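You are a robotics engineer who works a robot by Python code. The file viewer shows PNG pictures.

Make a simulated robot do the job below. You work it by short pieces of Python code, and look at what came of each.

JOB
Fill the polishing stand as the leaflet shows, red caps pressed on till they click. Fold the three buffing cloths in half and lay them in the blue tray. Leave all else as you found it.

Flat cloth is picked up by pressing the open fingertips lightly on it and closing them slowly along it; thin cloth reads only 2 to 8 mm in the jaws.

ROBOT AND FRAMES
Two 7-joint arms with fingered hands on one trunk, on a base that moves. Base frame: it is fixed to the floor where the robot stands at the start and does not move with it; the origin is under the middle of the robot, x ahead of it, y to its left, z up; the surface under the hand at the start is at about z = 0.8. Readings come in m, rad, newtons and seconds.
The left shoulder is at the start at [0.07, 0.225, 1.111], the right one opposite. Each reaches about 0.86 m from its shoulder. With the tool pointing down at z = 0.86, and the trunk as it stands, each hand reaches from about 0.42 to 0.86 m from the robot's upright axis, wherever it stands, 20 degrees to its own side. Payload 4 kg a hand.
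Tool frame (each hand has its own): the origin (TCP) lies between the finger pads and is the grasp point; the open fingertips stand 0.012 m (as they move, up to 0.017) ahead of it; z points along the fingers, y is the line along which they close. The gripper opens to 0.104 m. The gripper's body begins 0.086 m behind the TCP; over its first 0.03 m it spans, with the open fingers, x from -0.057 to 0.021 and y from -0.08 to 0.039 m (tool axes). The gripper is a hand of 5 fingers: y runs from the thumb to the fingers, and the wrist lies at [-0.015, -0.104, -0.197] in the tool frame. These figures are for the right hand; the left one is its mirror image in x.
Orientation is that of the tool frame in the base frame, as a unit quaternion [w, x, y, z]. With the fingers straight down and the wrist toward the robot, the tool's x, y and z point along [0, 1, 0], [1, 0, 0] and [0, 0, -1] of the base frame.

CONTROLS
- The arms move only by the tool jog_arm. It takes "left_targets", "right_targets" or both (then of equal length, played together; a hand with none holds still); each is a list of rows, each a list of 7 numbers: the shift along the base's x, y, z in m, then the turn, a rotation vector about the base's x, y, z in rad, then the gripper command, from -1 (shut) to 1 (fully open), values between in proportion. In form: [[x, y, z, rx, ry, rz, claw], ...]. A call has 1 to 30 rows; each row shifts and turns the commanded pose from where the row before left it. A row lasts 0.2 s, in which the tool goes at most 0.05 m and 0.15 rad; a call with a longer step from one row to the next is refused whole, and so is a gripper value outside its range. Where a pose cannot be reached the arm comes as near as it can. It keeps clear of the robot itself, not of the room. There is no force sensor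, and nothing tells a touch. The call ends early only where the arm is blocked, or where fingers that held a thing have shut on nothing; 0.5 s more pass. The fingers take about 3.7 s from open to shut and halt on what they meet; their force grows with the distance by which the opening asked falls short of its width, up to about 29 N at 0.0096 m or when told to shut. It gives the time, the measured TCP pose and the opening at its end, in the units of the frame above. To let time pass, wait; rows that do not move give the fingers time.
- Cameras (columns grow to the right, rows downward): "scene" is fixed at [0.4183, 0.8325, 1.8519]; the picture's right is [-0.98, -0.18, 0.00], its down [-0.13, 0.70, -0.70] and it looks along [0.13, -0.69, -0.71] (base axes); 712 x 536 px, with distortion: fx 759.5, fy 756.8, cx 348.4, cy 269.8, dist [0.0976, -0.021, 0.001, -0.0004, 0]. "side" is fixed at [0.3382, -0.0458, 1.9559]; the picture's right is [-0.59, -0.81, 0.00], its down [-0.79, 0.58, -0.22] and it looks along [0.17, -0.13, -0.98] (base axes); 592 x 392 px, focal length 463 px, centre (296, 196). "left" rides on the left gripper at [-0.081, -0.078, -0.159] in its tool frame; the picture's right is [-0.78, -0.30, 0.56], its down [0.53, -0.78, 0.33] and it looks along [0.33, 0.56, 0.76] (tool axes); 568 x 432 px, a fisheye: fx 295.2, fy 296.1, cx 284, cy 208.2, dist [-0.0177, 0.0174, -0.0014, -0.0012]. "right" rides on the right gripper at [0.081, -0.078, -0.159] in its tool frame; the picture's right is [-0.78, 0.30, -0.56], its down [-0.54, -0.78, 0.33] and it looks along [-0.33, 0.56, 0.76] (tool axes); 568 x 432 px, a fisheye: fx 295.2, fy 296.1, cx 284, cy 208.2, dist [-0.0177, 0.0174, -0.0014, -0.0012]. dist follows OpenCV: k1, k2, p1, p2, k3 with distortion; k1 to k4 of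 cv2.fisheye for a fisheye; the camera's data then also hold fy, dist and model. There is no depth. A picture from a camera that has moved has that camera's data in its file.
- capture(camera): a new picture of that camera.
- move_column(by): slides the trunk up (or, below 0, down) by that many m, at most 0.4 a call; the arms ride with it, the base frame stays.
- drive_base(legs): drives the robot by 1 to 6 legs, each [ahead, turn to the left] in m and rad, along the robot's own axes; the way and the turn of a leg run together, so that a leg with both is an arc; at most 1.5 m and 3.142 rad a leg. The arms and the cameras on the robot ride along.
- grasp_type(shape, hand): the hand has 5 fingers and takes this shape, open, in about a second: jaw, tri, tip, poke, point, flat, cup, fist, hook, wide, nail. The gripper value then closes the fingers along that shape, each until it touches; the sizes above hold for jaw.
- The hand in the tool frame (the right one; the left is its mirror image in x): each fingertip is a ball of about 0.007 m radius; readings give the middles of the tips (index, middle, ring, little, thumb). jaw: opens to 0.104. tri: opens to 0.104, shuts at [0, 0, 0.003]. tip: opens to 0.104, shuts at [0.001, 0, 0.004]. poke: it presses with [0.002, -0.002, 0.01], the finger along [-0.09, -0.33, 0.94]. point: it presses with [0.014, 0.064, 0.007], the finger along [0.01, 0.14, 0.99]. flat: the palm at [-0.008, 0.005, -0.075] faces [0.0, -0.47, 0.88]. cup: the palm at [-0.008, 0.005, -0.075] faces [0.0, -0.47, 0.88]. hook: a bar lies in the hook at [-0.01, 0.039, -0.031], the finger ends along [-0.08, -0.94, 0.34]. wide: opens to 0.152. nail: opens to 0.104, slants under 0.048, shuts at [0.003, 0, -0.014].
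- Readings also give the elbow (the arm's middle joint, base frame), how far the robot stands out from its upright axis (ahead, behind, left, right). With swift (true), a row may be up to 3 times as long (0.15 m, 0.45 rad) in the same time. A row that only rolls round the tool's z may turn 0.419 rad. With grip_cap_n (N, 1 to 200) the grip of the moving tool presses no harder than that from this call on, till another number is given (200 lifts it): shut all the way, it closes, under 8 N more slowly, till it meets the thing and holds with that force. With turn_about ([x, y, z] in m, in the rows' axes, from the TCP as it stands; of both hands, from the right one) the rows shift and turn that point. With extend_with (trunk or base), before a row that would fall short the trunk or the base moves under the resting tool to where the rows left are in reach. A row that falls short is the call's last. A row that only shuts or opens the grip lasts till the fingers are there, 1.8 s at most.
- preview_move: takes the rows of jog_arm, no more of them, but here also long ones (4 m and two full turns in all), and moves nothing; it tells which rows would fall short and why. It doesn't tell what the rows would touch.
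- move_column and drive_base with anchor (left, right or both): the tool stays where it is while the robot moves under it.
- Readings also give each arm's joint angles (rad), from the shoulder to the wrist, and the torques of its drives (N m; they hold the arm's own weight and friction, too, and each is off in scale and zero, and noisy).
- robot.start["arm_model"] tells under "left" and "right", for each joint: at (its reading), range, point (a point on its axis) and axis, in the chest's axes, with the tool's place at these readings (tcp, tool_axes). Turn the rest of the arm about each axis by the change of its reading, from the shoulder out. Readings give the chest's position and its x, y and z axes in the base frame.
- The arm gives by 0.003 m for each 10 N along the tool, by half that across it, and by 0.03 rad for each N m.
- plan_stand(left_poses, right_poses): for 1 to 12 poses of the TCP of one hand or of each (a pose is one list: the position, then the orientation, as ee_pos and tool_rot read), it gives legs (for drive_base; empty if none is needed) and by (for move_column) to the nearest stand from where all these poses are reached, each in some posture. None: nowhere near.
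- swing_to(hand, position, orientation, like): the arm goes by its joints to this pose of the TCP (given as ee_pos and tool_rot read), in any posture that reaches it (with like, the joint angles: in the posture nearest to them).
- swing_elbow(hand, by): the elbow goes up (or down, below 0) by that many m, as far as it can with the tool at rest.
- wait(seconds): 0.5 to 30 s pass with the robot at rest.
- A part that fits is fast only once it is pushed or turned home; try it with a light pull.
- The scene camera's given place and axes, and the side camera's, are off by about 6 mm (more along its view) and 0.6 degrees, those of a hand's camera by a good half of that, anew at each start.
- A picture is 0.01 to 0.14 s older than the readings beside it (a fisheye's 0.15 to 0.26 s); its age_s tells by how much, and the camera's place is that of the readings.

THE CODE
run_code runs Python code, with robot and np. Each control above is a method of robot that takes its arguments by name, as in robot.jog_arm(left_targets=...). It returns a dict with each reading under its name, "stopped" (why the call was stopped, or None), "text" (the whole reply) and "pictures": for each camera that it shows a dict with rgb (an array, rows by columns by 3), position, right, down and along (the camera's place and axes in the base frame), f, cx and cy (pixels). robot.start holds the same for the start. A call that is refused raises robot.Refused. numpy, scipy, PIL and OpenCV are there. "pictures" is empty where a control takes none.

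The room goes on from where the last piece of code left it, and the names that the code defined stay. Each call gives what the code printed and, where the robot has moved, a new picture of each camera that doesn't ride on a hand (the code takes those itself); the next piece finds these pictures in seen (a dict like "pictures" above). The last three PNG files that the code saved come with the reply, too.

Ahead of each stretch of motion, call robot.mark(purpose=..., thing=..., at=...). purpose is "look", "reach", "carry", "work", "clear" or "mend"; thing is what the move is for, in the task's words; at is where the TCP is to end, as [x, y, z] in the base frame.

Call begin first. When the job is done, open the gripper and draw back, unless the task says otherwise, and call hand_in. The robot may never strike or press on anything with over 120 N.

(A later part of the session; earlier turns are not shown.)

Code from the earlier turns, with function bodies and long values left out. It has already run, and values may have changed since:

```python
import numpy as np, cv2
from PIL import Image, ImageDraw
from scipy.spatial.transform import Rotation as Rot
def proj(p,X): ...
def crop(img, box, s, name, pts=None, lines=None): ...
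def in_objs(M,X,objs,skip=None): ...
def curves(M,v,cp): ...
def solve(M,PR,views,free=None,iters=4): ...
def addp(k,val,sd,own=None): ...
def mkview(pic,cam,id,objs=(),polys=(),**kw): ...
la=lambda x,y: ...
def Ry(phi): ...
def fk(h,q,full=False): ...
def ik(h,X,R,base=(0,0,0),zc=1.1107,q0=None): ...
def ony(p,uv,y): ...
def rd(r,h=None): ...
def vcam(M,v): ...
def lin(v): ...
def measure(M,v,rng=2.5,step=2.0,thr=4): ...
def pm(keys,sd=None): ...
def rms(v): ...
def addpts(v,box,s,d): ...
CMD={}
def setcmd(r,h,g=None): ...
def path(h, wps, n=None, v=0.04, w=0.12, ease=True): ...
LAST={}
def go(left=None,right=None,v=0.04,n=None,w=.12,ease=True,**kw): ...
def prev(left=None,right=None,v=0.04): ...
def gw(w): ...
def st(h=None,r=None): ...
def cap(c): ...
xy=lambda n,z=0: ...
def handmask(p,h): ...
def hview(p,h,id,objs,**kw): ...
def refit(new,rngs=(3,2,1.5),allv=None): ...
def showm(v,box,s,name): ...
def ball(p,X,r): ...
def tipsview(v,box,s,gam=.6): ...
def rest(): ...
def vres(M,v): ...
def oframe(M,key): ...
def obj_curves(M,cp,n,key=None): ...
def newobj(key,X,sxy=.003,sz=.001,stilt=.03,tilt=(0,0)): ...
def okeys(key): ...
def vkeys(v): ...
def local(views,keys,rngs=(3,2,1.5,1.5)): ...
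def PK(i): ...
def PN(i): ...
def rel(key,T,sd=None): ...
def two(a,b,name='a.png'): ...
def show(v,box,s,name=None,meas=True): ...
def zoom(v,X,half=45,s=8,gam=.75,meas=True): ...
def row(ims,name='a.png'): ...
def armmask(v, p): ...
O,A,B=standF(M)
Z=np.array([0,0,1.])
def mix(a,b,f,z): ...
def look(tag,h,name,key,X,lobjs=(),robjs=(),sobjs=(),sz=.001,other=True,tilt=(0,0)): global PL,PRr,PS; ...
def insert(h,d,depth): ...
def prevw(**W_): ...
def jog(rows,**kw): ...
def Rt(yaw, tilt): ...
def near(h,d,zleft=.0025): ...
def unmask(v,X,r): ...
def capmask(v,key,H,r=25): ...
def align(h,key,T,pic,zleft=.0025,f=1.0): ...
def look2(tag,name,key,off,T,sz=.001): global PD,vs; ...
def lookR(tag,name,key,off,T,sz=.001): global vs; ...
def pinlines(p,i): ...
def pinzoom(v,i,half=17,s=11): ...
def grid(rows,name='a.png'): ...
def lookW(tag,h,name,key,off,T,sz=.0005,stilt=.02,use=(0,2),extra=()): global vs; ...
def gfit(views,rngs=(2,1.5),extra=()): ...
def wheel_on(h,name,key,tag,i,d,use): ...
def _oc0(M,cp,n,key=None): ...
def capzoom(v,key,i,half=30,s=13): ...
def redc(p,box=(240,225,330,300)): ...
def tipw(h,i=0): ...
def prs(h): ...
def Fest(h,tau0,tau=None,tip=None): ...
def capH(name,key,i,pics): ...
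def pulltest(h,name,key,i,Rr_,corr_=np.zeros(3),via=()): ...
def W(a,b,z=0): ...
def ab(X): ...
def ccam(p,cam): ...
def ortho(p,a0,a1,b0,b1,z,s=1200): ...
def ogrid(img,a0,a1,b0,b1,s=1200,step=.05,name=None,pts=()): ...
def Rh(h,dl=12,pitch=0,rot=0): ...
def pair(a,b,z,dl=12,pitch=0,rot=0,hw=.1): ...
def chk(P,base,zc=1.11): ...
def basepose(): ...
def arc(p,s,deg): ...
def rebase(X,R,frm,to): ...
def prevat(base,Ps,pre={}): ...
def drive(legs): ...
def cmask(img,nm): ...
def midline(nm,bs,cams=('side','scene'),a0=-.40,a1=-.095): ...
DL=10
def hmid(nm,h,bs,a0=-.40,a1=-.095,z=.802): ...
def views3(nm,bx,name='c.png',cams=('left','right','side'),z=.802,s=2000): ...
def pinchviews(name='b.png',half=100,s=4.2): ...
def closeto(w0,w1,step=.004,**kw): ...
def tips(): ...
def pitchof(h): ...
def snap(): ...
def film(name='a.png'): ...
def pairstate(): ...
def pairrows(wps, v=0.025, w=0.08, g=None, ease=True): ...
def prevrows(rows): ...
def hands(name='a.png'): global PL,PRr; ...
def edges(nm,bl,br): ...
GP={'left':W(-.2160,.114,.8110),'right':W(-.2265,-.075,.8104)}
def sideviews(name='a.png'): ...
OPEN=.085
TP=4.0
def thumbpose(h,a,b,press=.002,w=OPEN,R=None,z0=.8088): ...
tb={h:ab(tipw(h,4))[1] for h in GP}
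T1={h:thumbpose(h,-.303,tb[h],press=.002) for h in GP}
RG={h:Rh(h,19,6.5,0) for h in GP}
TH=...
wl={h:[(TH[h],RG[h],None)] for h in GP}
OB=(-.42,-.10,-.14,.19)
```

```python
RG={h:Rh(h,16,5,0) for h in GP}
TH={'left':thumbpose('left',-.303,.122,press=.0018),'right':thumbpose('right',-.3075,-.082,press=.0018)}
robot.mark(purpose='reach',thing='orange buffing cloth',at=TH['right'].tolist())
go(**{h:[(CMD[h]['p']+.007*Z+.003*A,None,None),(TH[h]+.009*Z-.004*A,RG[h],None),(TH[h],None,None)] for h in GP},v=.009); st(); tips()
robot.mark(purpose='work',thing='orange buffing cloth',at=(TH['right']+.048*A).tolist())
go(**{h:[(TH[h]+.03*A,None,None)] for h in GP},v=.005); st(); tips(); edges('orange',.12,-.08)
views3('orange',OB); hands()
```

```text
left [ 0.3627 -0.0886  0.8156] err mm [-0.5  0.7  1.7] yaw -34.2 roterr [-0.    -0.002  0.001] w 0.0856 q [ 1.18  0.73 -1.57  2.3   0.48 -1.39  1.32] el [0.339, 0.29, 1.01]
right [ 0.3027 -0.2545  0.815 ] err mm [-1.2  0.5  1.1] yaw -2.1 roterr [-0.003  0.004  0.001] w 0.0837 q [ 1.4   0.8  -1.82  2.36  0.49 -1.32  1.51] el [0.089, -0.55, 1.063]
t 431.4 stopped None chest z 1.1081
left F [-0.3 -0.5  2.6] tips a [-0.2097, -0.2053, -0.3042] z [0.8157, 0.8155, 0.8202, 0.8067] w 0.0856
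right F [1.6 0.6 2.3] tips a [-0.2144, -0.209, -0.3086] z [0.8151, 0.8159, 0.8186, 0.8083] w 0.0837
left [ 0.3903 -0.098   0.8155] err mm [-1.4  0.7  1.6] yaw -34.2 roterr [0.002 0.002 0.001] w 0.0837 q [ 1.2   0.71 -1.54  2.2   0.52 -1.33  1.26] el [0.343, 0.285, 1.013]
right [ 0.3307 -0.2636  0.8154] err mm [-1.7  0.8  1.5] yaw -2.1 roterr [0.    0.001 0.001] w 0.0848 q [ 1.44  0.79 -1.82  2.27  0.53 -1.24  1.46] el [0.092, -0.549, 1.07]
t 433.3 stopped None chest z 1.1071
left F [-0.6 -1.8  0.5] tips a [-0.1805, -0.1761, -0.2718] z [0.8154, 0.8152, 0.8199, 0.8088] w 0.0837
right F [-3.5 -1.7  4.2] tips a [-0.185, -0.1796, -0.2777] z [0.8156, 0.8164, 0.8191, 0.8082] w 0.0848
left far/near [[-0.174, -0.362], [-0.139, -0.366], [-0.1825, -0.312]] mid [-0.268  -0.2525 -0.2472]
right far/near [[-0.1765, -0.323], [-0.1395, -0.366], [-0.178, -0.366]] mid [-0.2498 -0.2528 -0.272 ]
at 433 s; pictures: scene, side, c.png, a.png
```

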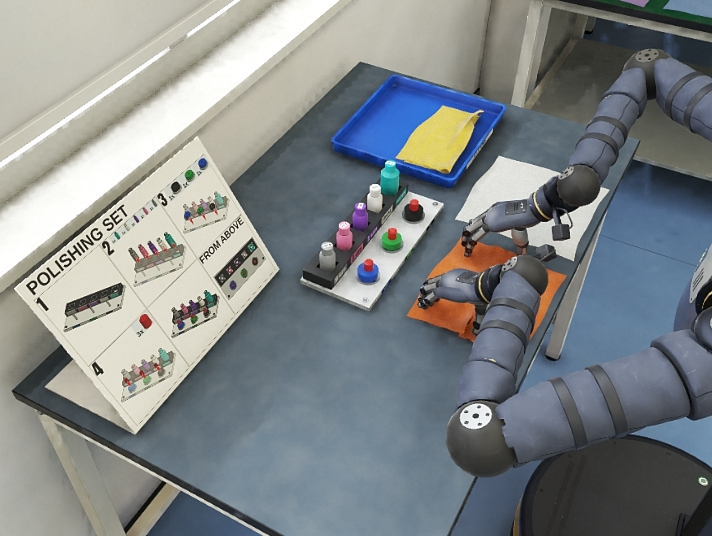

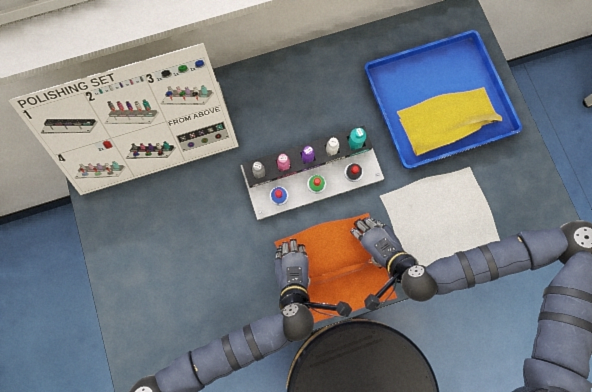

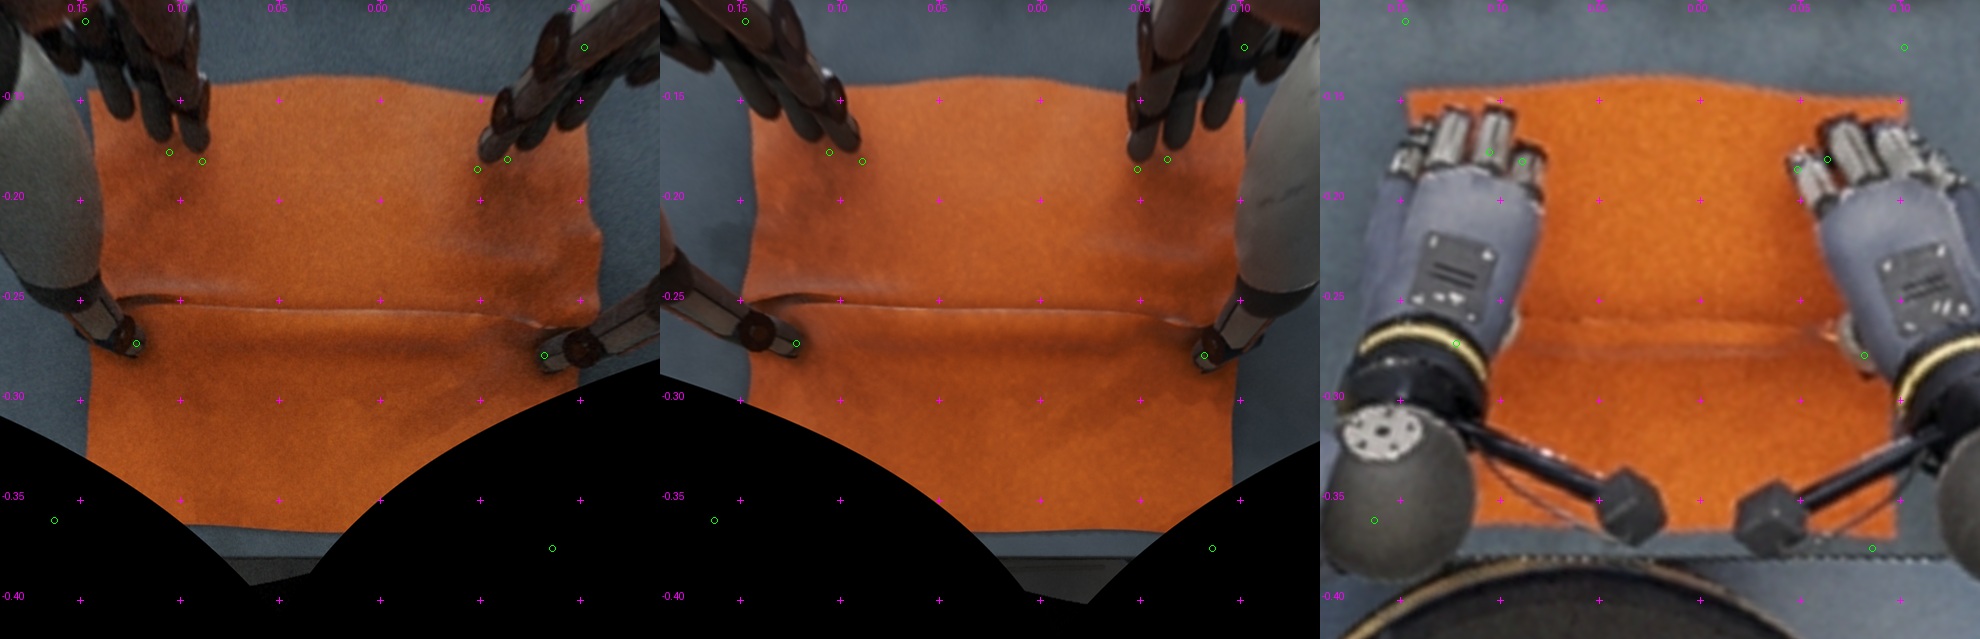

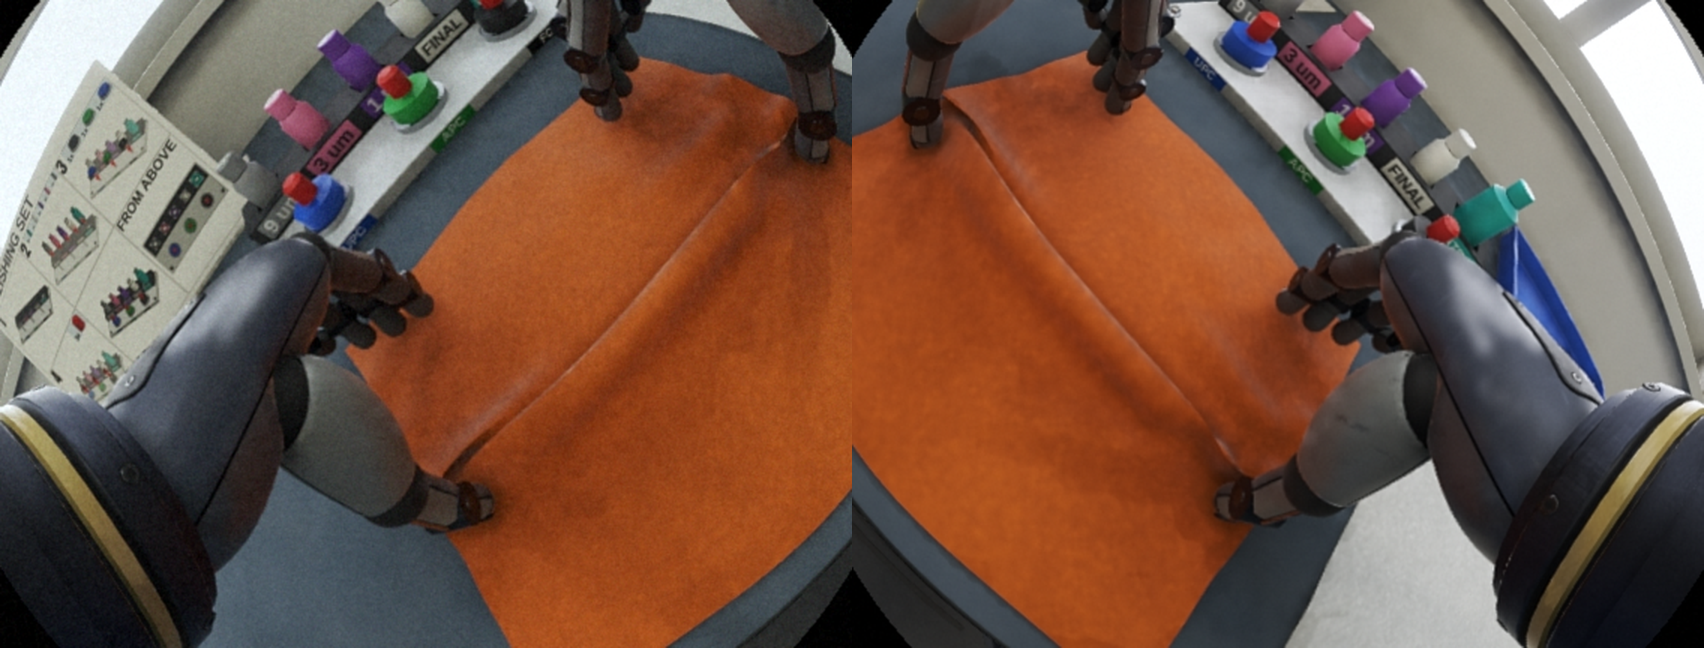

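```python
def endviews(name='a.png',k=55,off=.015):
    ims=[]
    for c,h in(('left','left'),('right','right'),('right','left'),('left','right'),('scene','left')):
        p=cap(c); u=proj(ccam(p,c),tipw(h,4)+off*A)[0]; kk=k if c==h else (k*2//3 if c!='scene' else k//2)
        im=(p['rgb']/255.)**.75*255; ims.append(crop(im.astype(np.uint8),(int(u[0]-kk),int(u[1]-kk),int(u[0]+kk),int(u[1]+kk)),300/kk,None).resize((600,600)))
    im=Image.new('RGB',(1800,1200))
    for i,x in enumerate(ims): im.paste(x,[(0,0),(600,0),(0,600),(600,600),(1200,0)][i])
    im.save(name)
endviews()
```

```text
at 433 s; pictures: a.png
```

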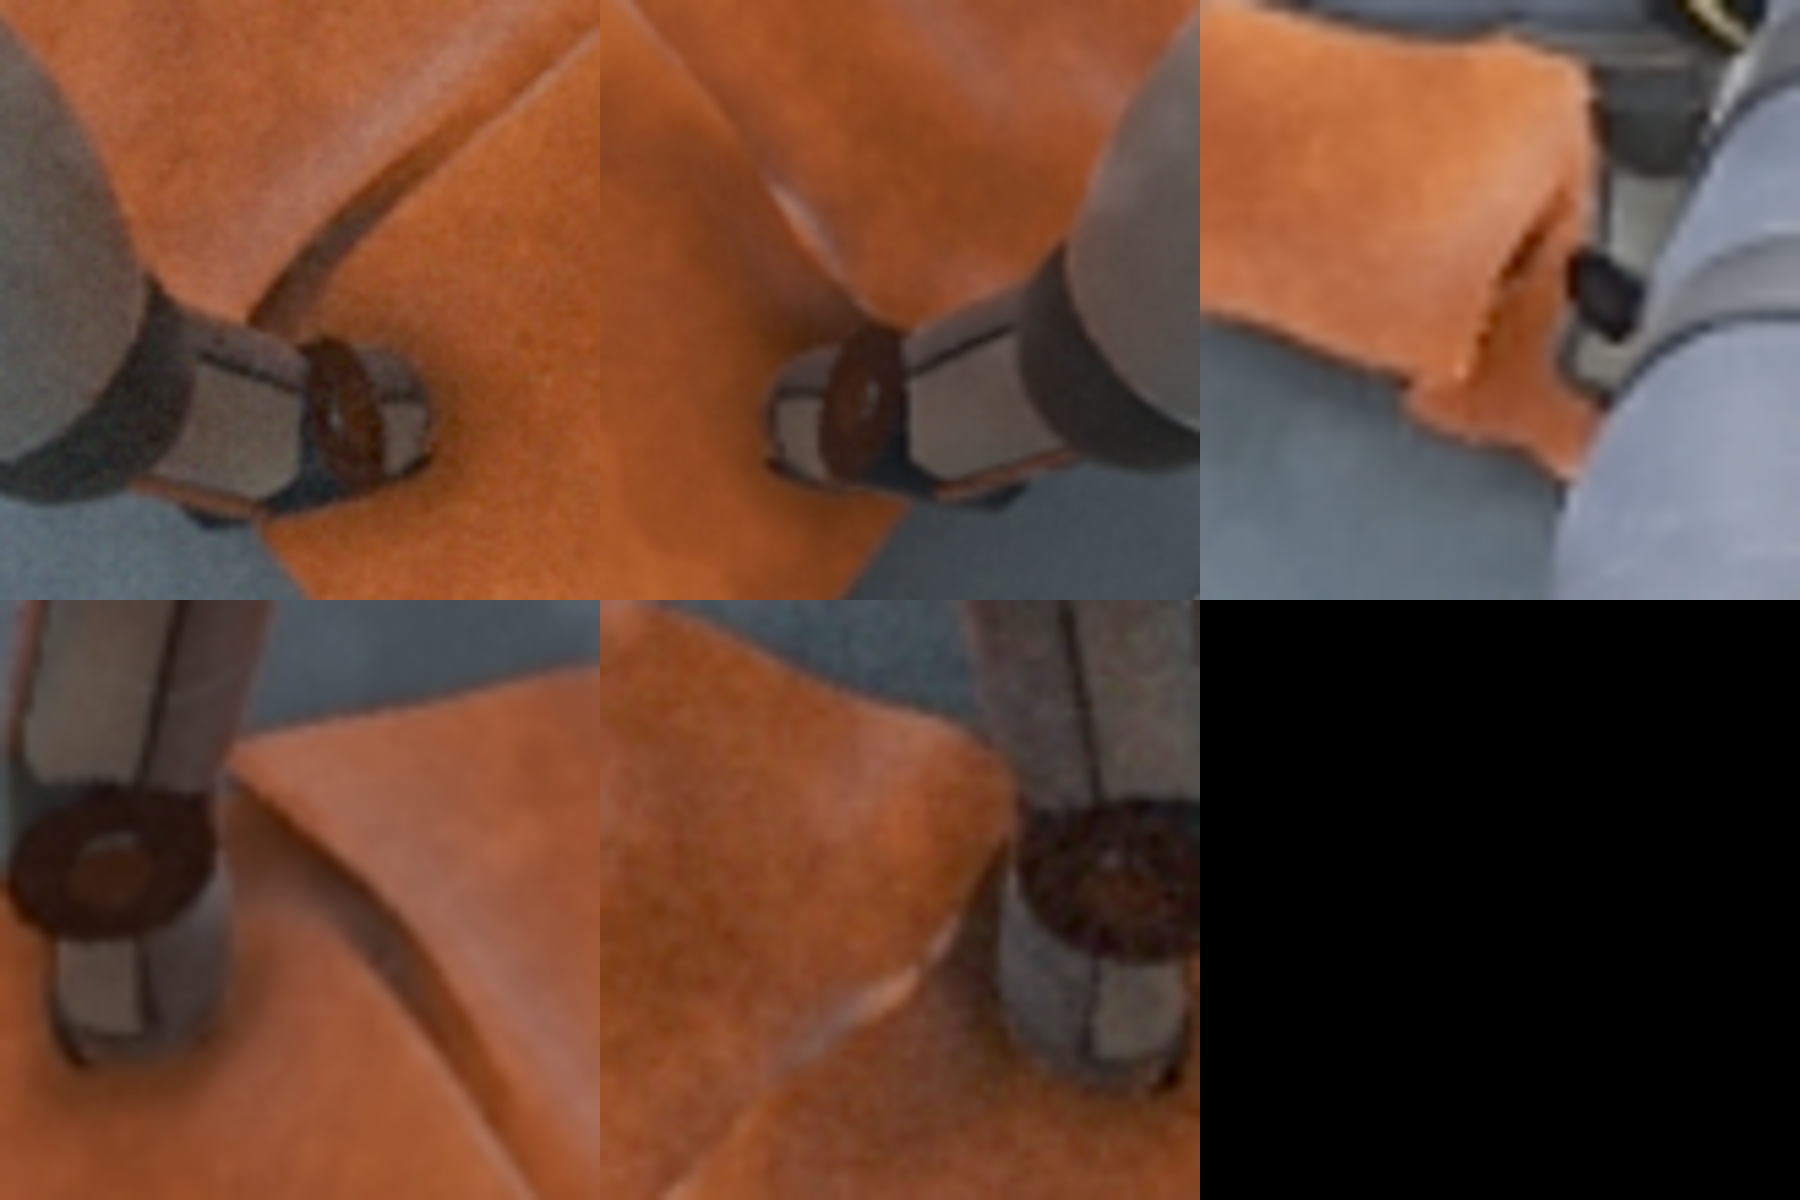

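```python
go(**{h:[(TH[h]+.05*A,None,None)] for h in GP},v=.005); st(); tips(); edges('orange',.12,-.08)
views3('orange',OB); endviews()
```

```text
left [ 0.4092 -0.1036  0.8153] err mm [-1.5  1.4  1.4] yaw -34.2 roterr [0.002 0.002 0.001] w 0.0851 q [ 1.23  0.7  -1.55  2.14  0.55 -1.28  1.24] el [0.346, 0.281, 1.019]
right [ 0.3497 -0.2698  0.8155] err mm [-1.7  0.8  1.6] yaw -2.1 roterr [-0.001 -0.     0.001] w 0.0832 q [ 1.44  0.78 -1.8   2.2   0.56 -1.2   1.43] el [0.095, -0.547, 1.071]
t 434.8 stopped None chest z 1.1083
left F [-1.5  0.5  1.3] tips a [-0.1608, -0.1564, -0.2534] z [0.8152, 0.815, 0.8197, 0.8085] w 0.0851
right F [-2.1 -0.9  2.3] tips a [-0.165, -0.1596, -0.2577] z [0.8158, 0.8166, 0.8193, 0.8083] w 0.0832
left far/near [[-0.155, -0.343], [-0.139, -0.348], [-0.1615, -0.292]] mid [-0.249  -0.2435 -0.2268]
right far/near [[-0.1575, -0.303], [-0.1395, -0.3495], [-0.155, -0.3465]] mid [-0.2302 -0.2445 -0.2508]
at 435 s; pictures: scene, side, c.png, a.png
```

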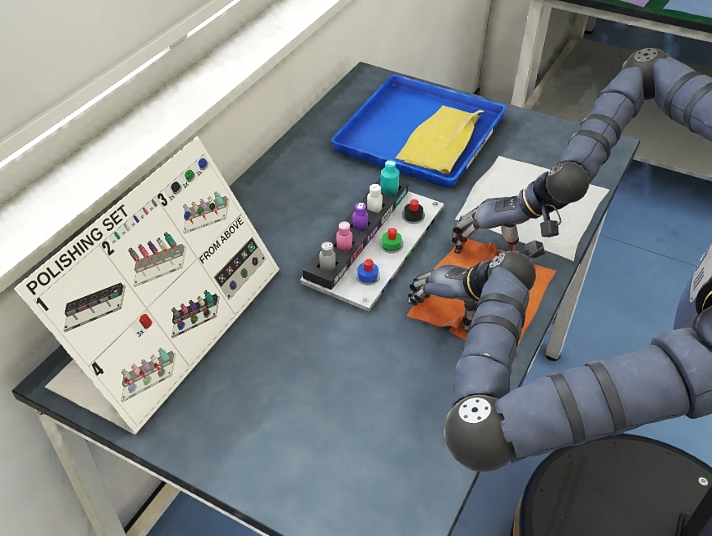

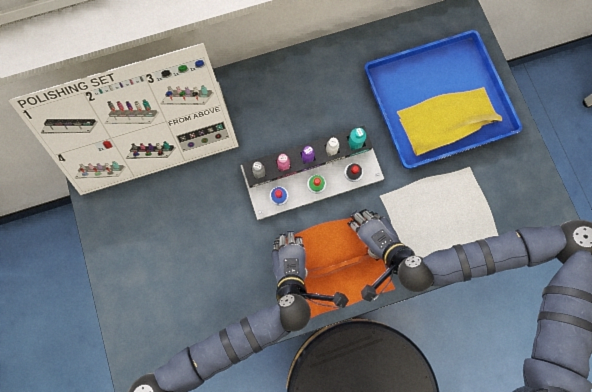

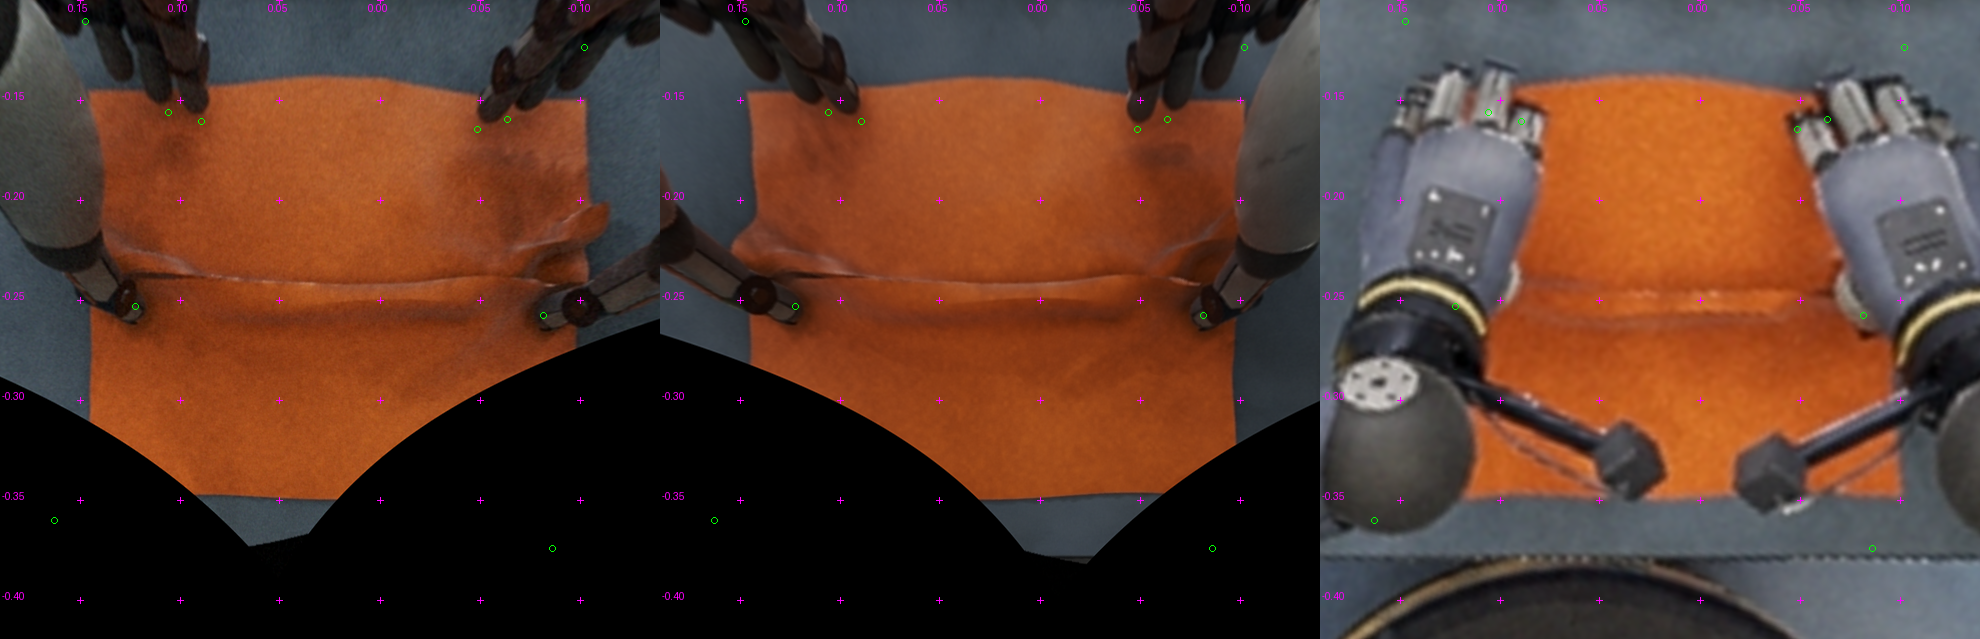

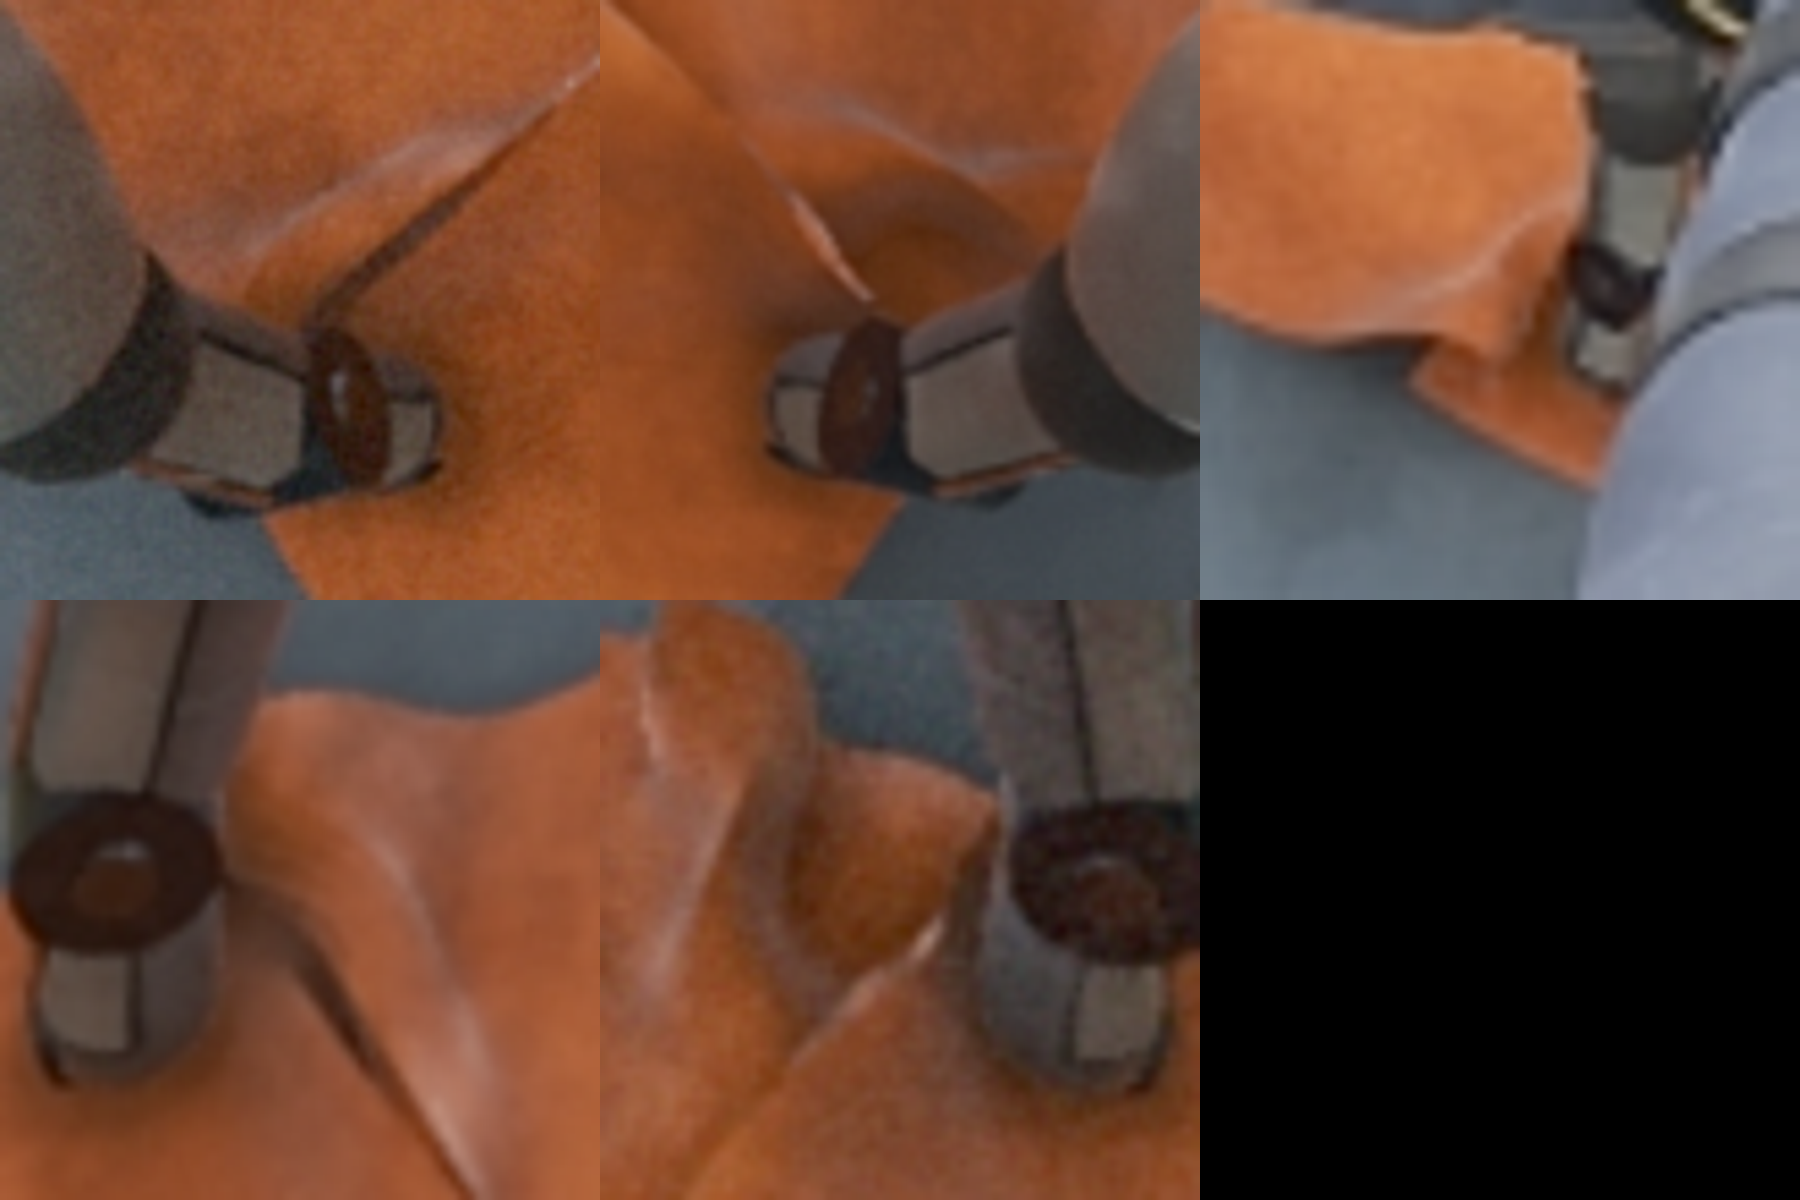

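```python
def Rg(h,pitch,roll=1.5,dl=12,rot=0): return Rh(h,dl,pitch,rot)@Rot.from_euler('y',roll if h=='left' else -roll,degrees=True).as_matrix()
RG={'left':Rg('left',.95),'right':Rg('right',.65)}; w2=.048
GP={'left':thumbpose('left',-.2625,.121,press=.0022,w=w2),'right':thumbpose('right',-.267,-.082,press=.0022,w=w2)}
print({h:(ab(GP[h]),GP[h][2]) for h in GP})
robot.mark(purpose='reach',thing='orange buffing cloth',at=GP['right'].tolist())
go(**{h:[(CMD[h]['p']+.006*Z-.002*A,None,None),(GP[h]+.008*Z,RG[h],gw(w2)),(GP[h]+.007*Z,RG[h],gw(w2))] for h in GP},n=8)
st(); tau={h:np.array(LAST[h+'_joint torques']) for h in GP}; tips(); print([pitchof(h) for h in GP])
go(**{h:[(GP[h],None,None)] for h in GP},v=.004); st(); tips(); print([pitchof(h) for h in GP]); edges('orange',.12,-.08)
endviews(off=.03)
```

```text
{'left': (array([-0.2308,  0.1142]), np.float64(0.8097255878144239)), 'right': (array([-0.2353, -0.0752]), np.float64(0.809559417335731))}
left [ 0.3875 -0.0901  0.8162] err mm [-0.1  0.7 -0.5] yaw -30.2 roterr [-0.001 -0.003  0.001] w 0.0483 q [ 1.22  0.7  -1.54  2.2   0.59 -1.4   1.3 ] el [0.346, 0.279, 1.018]
right [ 0.3237 -0.269   0.8171] err mm [-0.4  0.2  0.5] yaw -6.0 roterr [-0.004 -0.006  0.004] w 0.0443 q [ 1.44  0.78 -1.79  2.26  0.63 -1.32  1.48] el [0.096, -0.547, 1.072]
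t 436.9 stopped None chest z 1.1083
left F [0. 0. 0.] tips a [-0.2011, -0.1997, -0.2608] z [0.8125, 0.8136, 0.818, 0.8126] w 0.0483
right F [0. 0. 0.] tips a [-0.2089, -0.2026, -0.2601] z [0.8139, 0.8145, 0.8183, 0.8144] w 0.0443
[(1.13, 1.73), (0.99, -1.81)]
left [ 0.3873 -0.0906  0.8127] err mm [-0.3  0.2  3. ] yaw -30.3 roterr [-0.003  0.    -0.001] w 0.0483 q [ 1.21  0.69 -1.54  2.19  0.59 -1.4   1.3 ] el [0.346, 0.279, 1.015]
right [ 0.3236 -0.2684  0.8124] err mm [-0.5  0.8  2.8] yaw -6.0 roterr [-0.002 -0.004  0.004] w 0.047 q [ 1.43  0.77 -1.79  2.26  0.61 -1.31  1.48] el [0.097, -0.546, 1.069]
t 438.0 stopped None chest z 1.1085
left F [ 0.4 -0.   2.5] tips a [-0.2016, -0.1984, -0.2623] z [0.8092, 0.8108, 0.8143, 0.8096] w 0.0483
right F [-1.3 -1.5  5.7] tips a [-0.2069, -0.2029, -0.2659] z [0.8095, 0.8097, 0.8135, 0.8092] w 0.047
[(1.01, 1.53), (0.9, -1.74)]
left far/near [[-0.1445, -0.3475], [-0.14, -0.3495], [-0.15, -0.3055]] mid [-0.246  -0.2448 -0.2278]
right far/near [[-0.145, -0.3165], [-0.14, -0.35], [-0.15, -0.3465]] mid [-0.2308 -0.245  -0.2483]
at 438 s; pictures: scene, side, a.png
```

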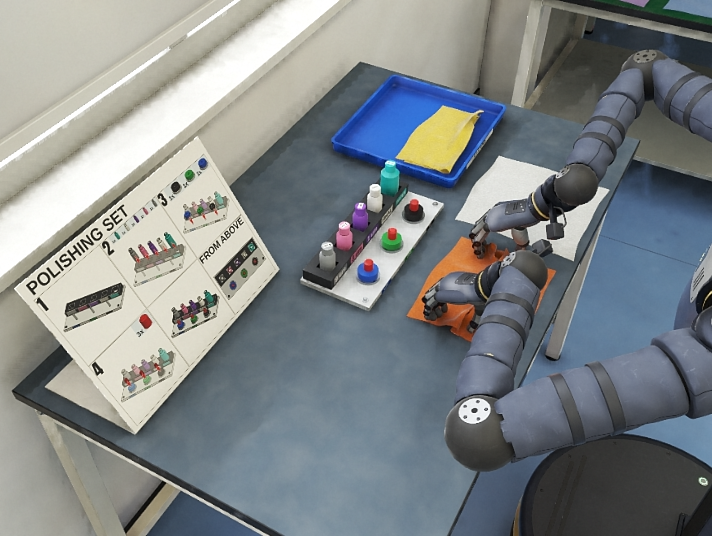

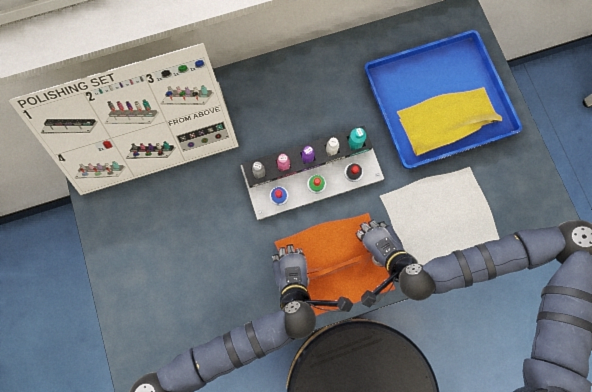

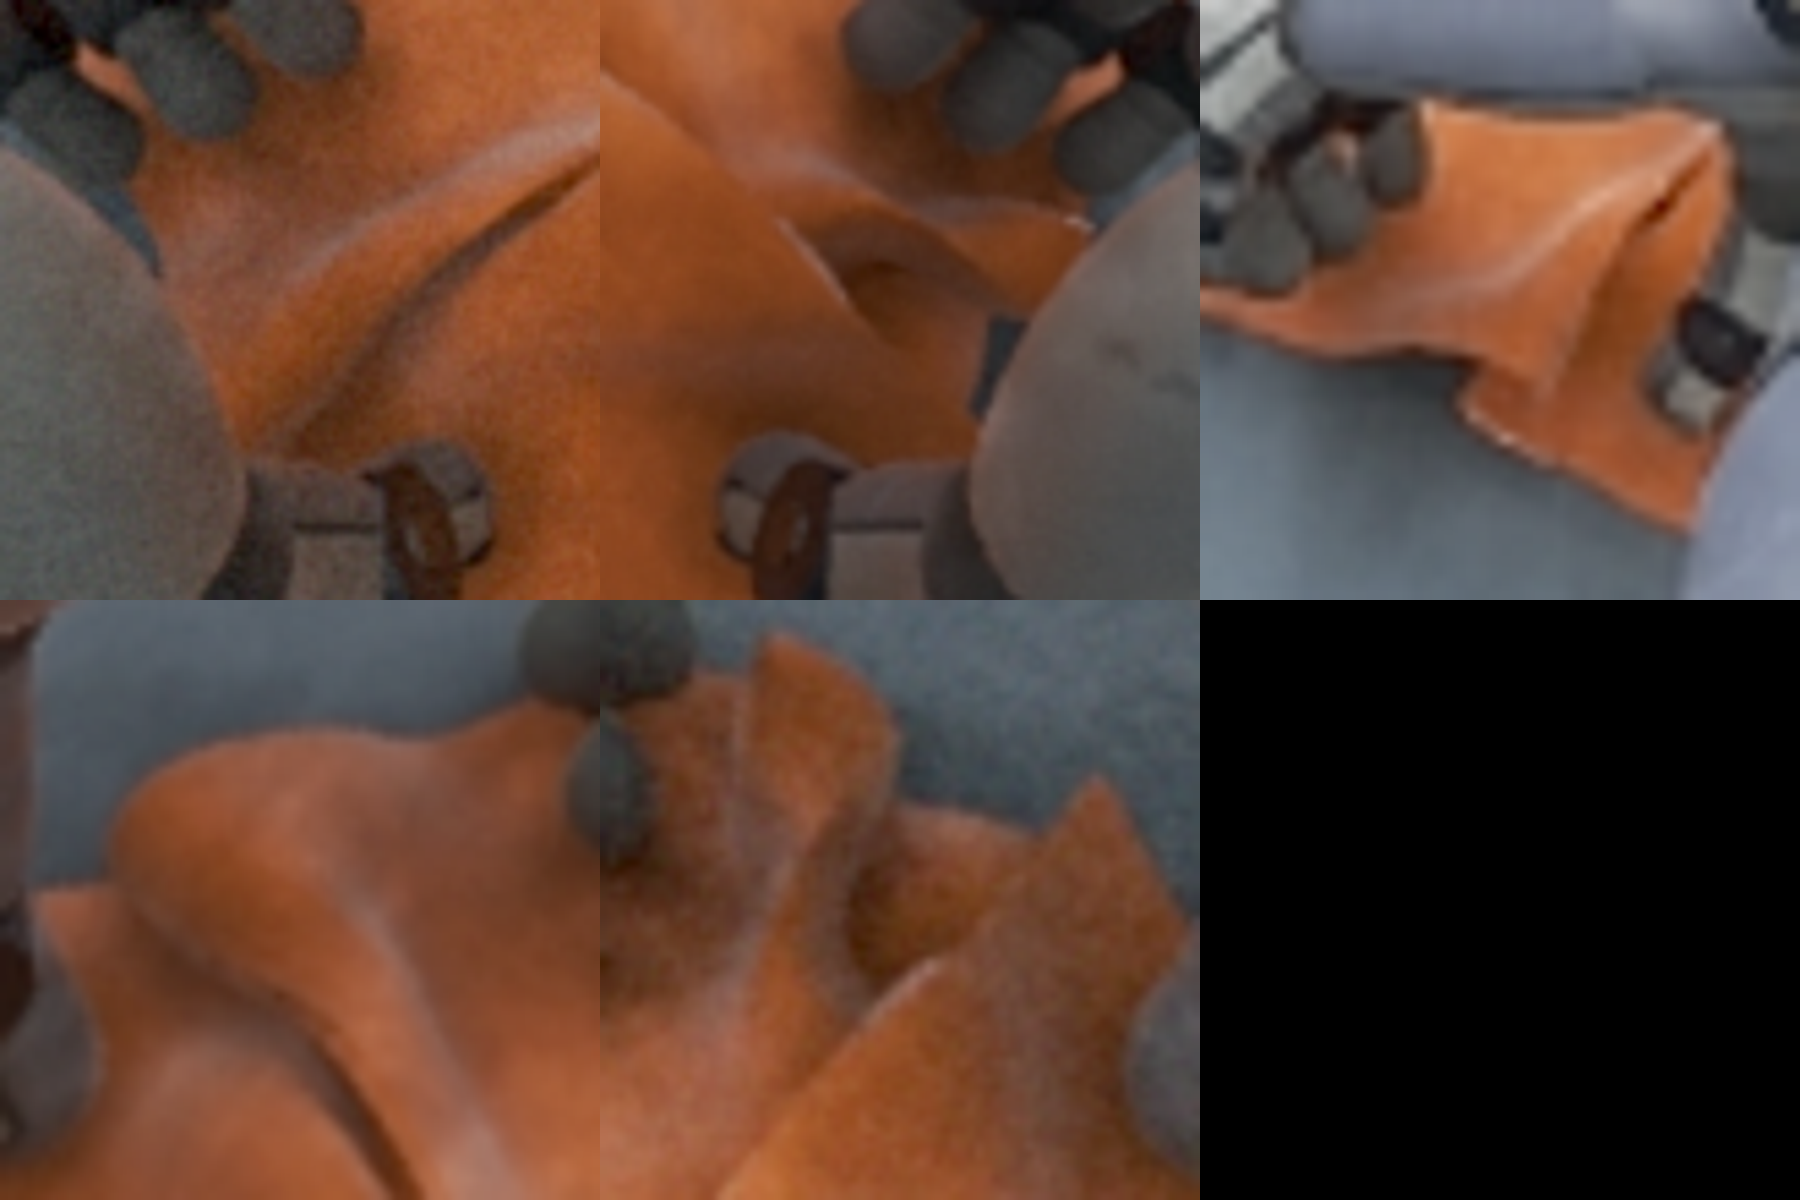

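```python
try: jog({h:[[0,0,0,0,0,0,-1]] for h in GP},grip_cap_n=12)
except RuntimeError as e: print(e)
st(); tips(); print(LAST['left_fingertips'],LAST['right_fingertips']); edges('orange',.12,-.08)
views3('orange',OB); endviews(off=.008)
```

```text
left [ 0.3869 -0.0907  0.8123] err mm [-0.7  0.1  2.6] yaw -30.3 roterr [-0.002 -0.006 -0.001] w 0.0046 q [ 1.21  0.7  -1.54  2.19  0.58 -1.4   1.3 ] el [0.345, 0.279, 1.015]
right [ 0.3223 -0.2679  0.8126] err mm [-1.8  1.3  3. ] yaw -6.0 roterr [-0.001 -0.003  0.004] w 0.0 q [ 1.43  0.77 -1.79  2.26  0.62 -1.31  1.48] el [0.096, -0.546, 1.069]
t 441.1 stopped None chest z 1.1084
left F [ 1.3 -1.3  2. ] tips a [-0.2304, -0.2296, -0.2469] z [0.8094, 0.8099, 0.8128, 0.8106] w 0.0046
right F [-1.  -0.7  5.5] tips a [-0.2404, -0.2356, -0.2547] z [0.8091, 0.8091, 0.8133, 0.8092] w 0.0
[[-0.0064, 0.0024, 0.0028], [0.0112, -0.0005, 0.0027], [0.028, 0.0003, 0.0004], [0.0429, 0.0005, -0.012], [-0.0012, -0.0155, 0.0013]] [[0.0053, -0.002, 0.0033], [-0.0111, -0.0006, 0.0038], [-0.0281, 0.0, 0.0001], [-0.0424, 0.0019, -0.012], [-0.0005, -0.0179, 0.0032]]
left far/near [[-0.1535, -0.3365], [-0.153, -0.3405], [-0.1675, -0.3055]] mid [-0.245  -0.2468 -0.2365]
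right far/near [[-0.1545, -0.318], [-0.1545, -0.3415], [-0.1695, -0.3365]] mid [-0.2362 -0.248  -0.253 ]
at 442 s; pictures: scene, side, c.png, a.png
```

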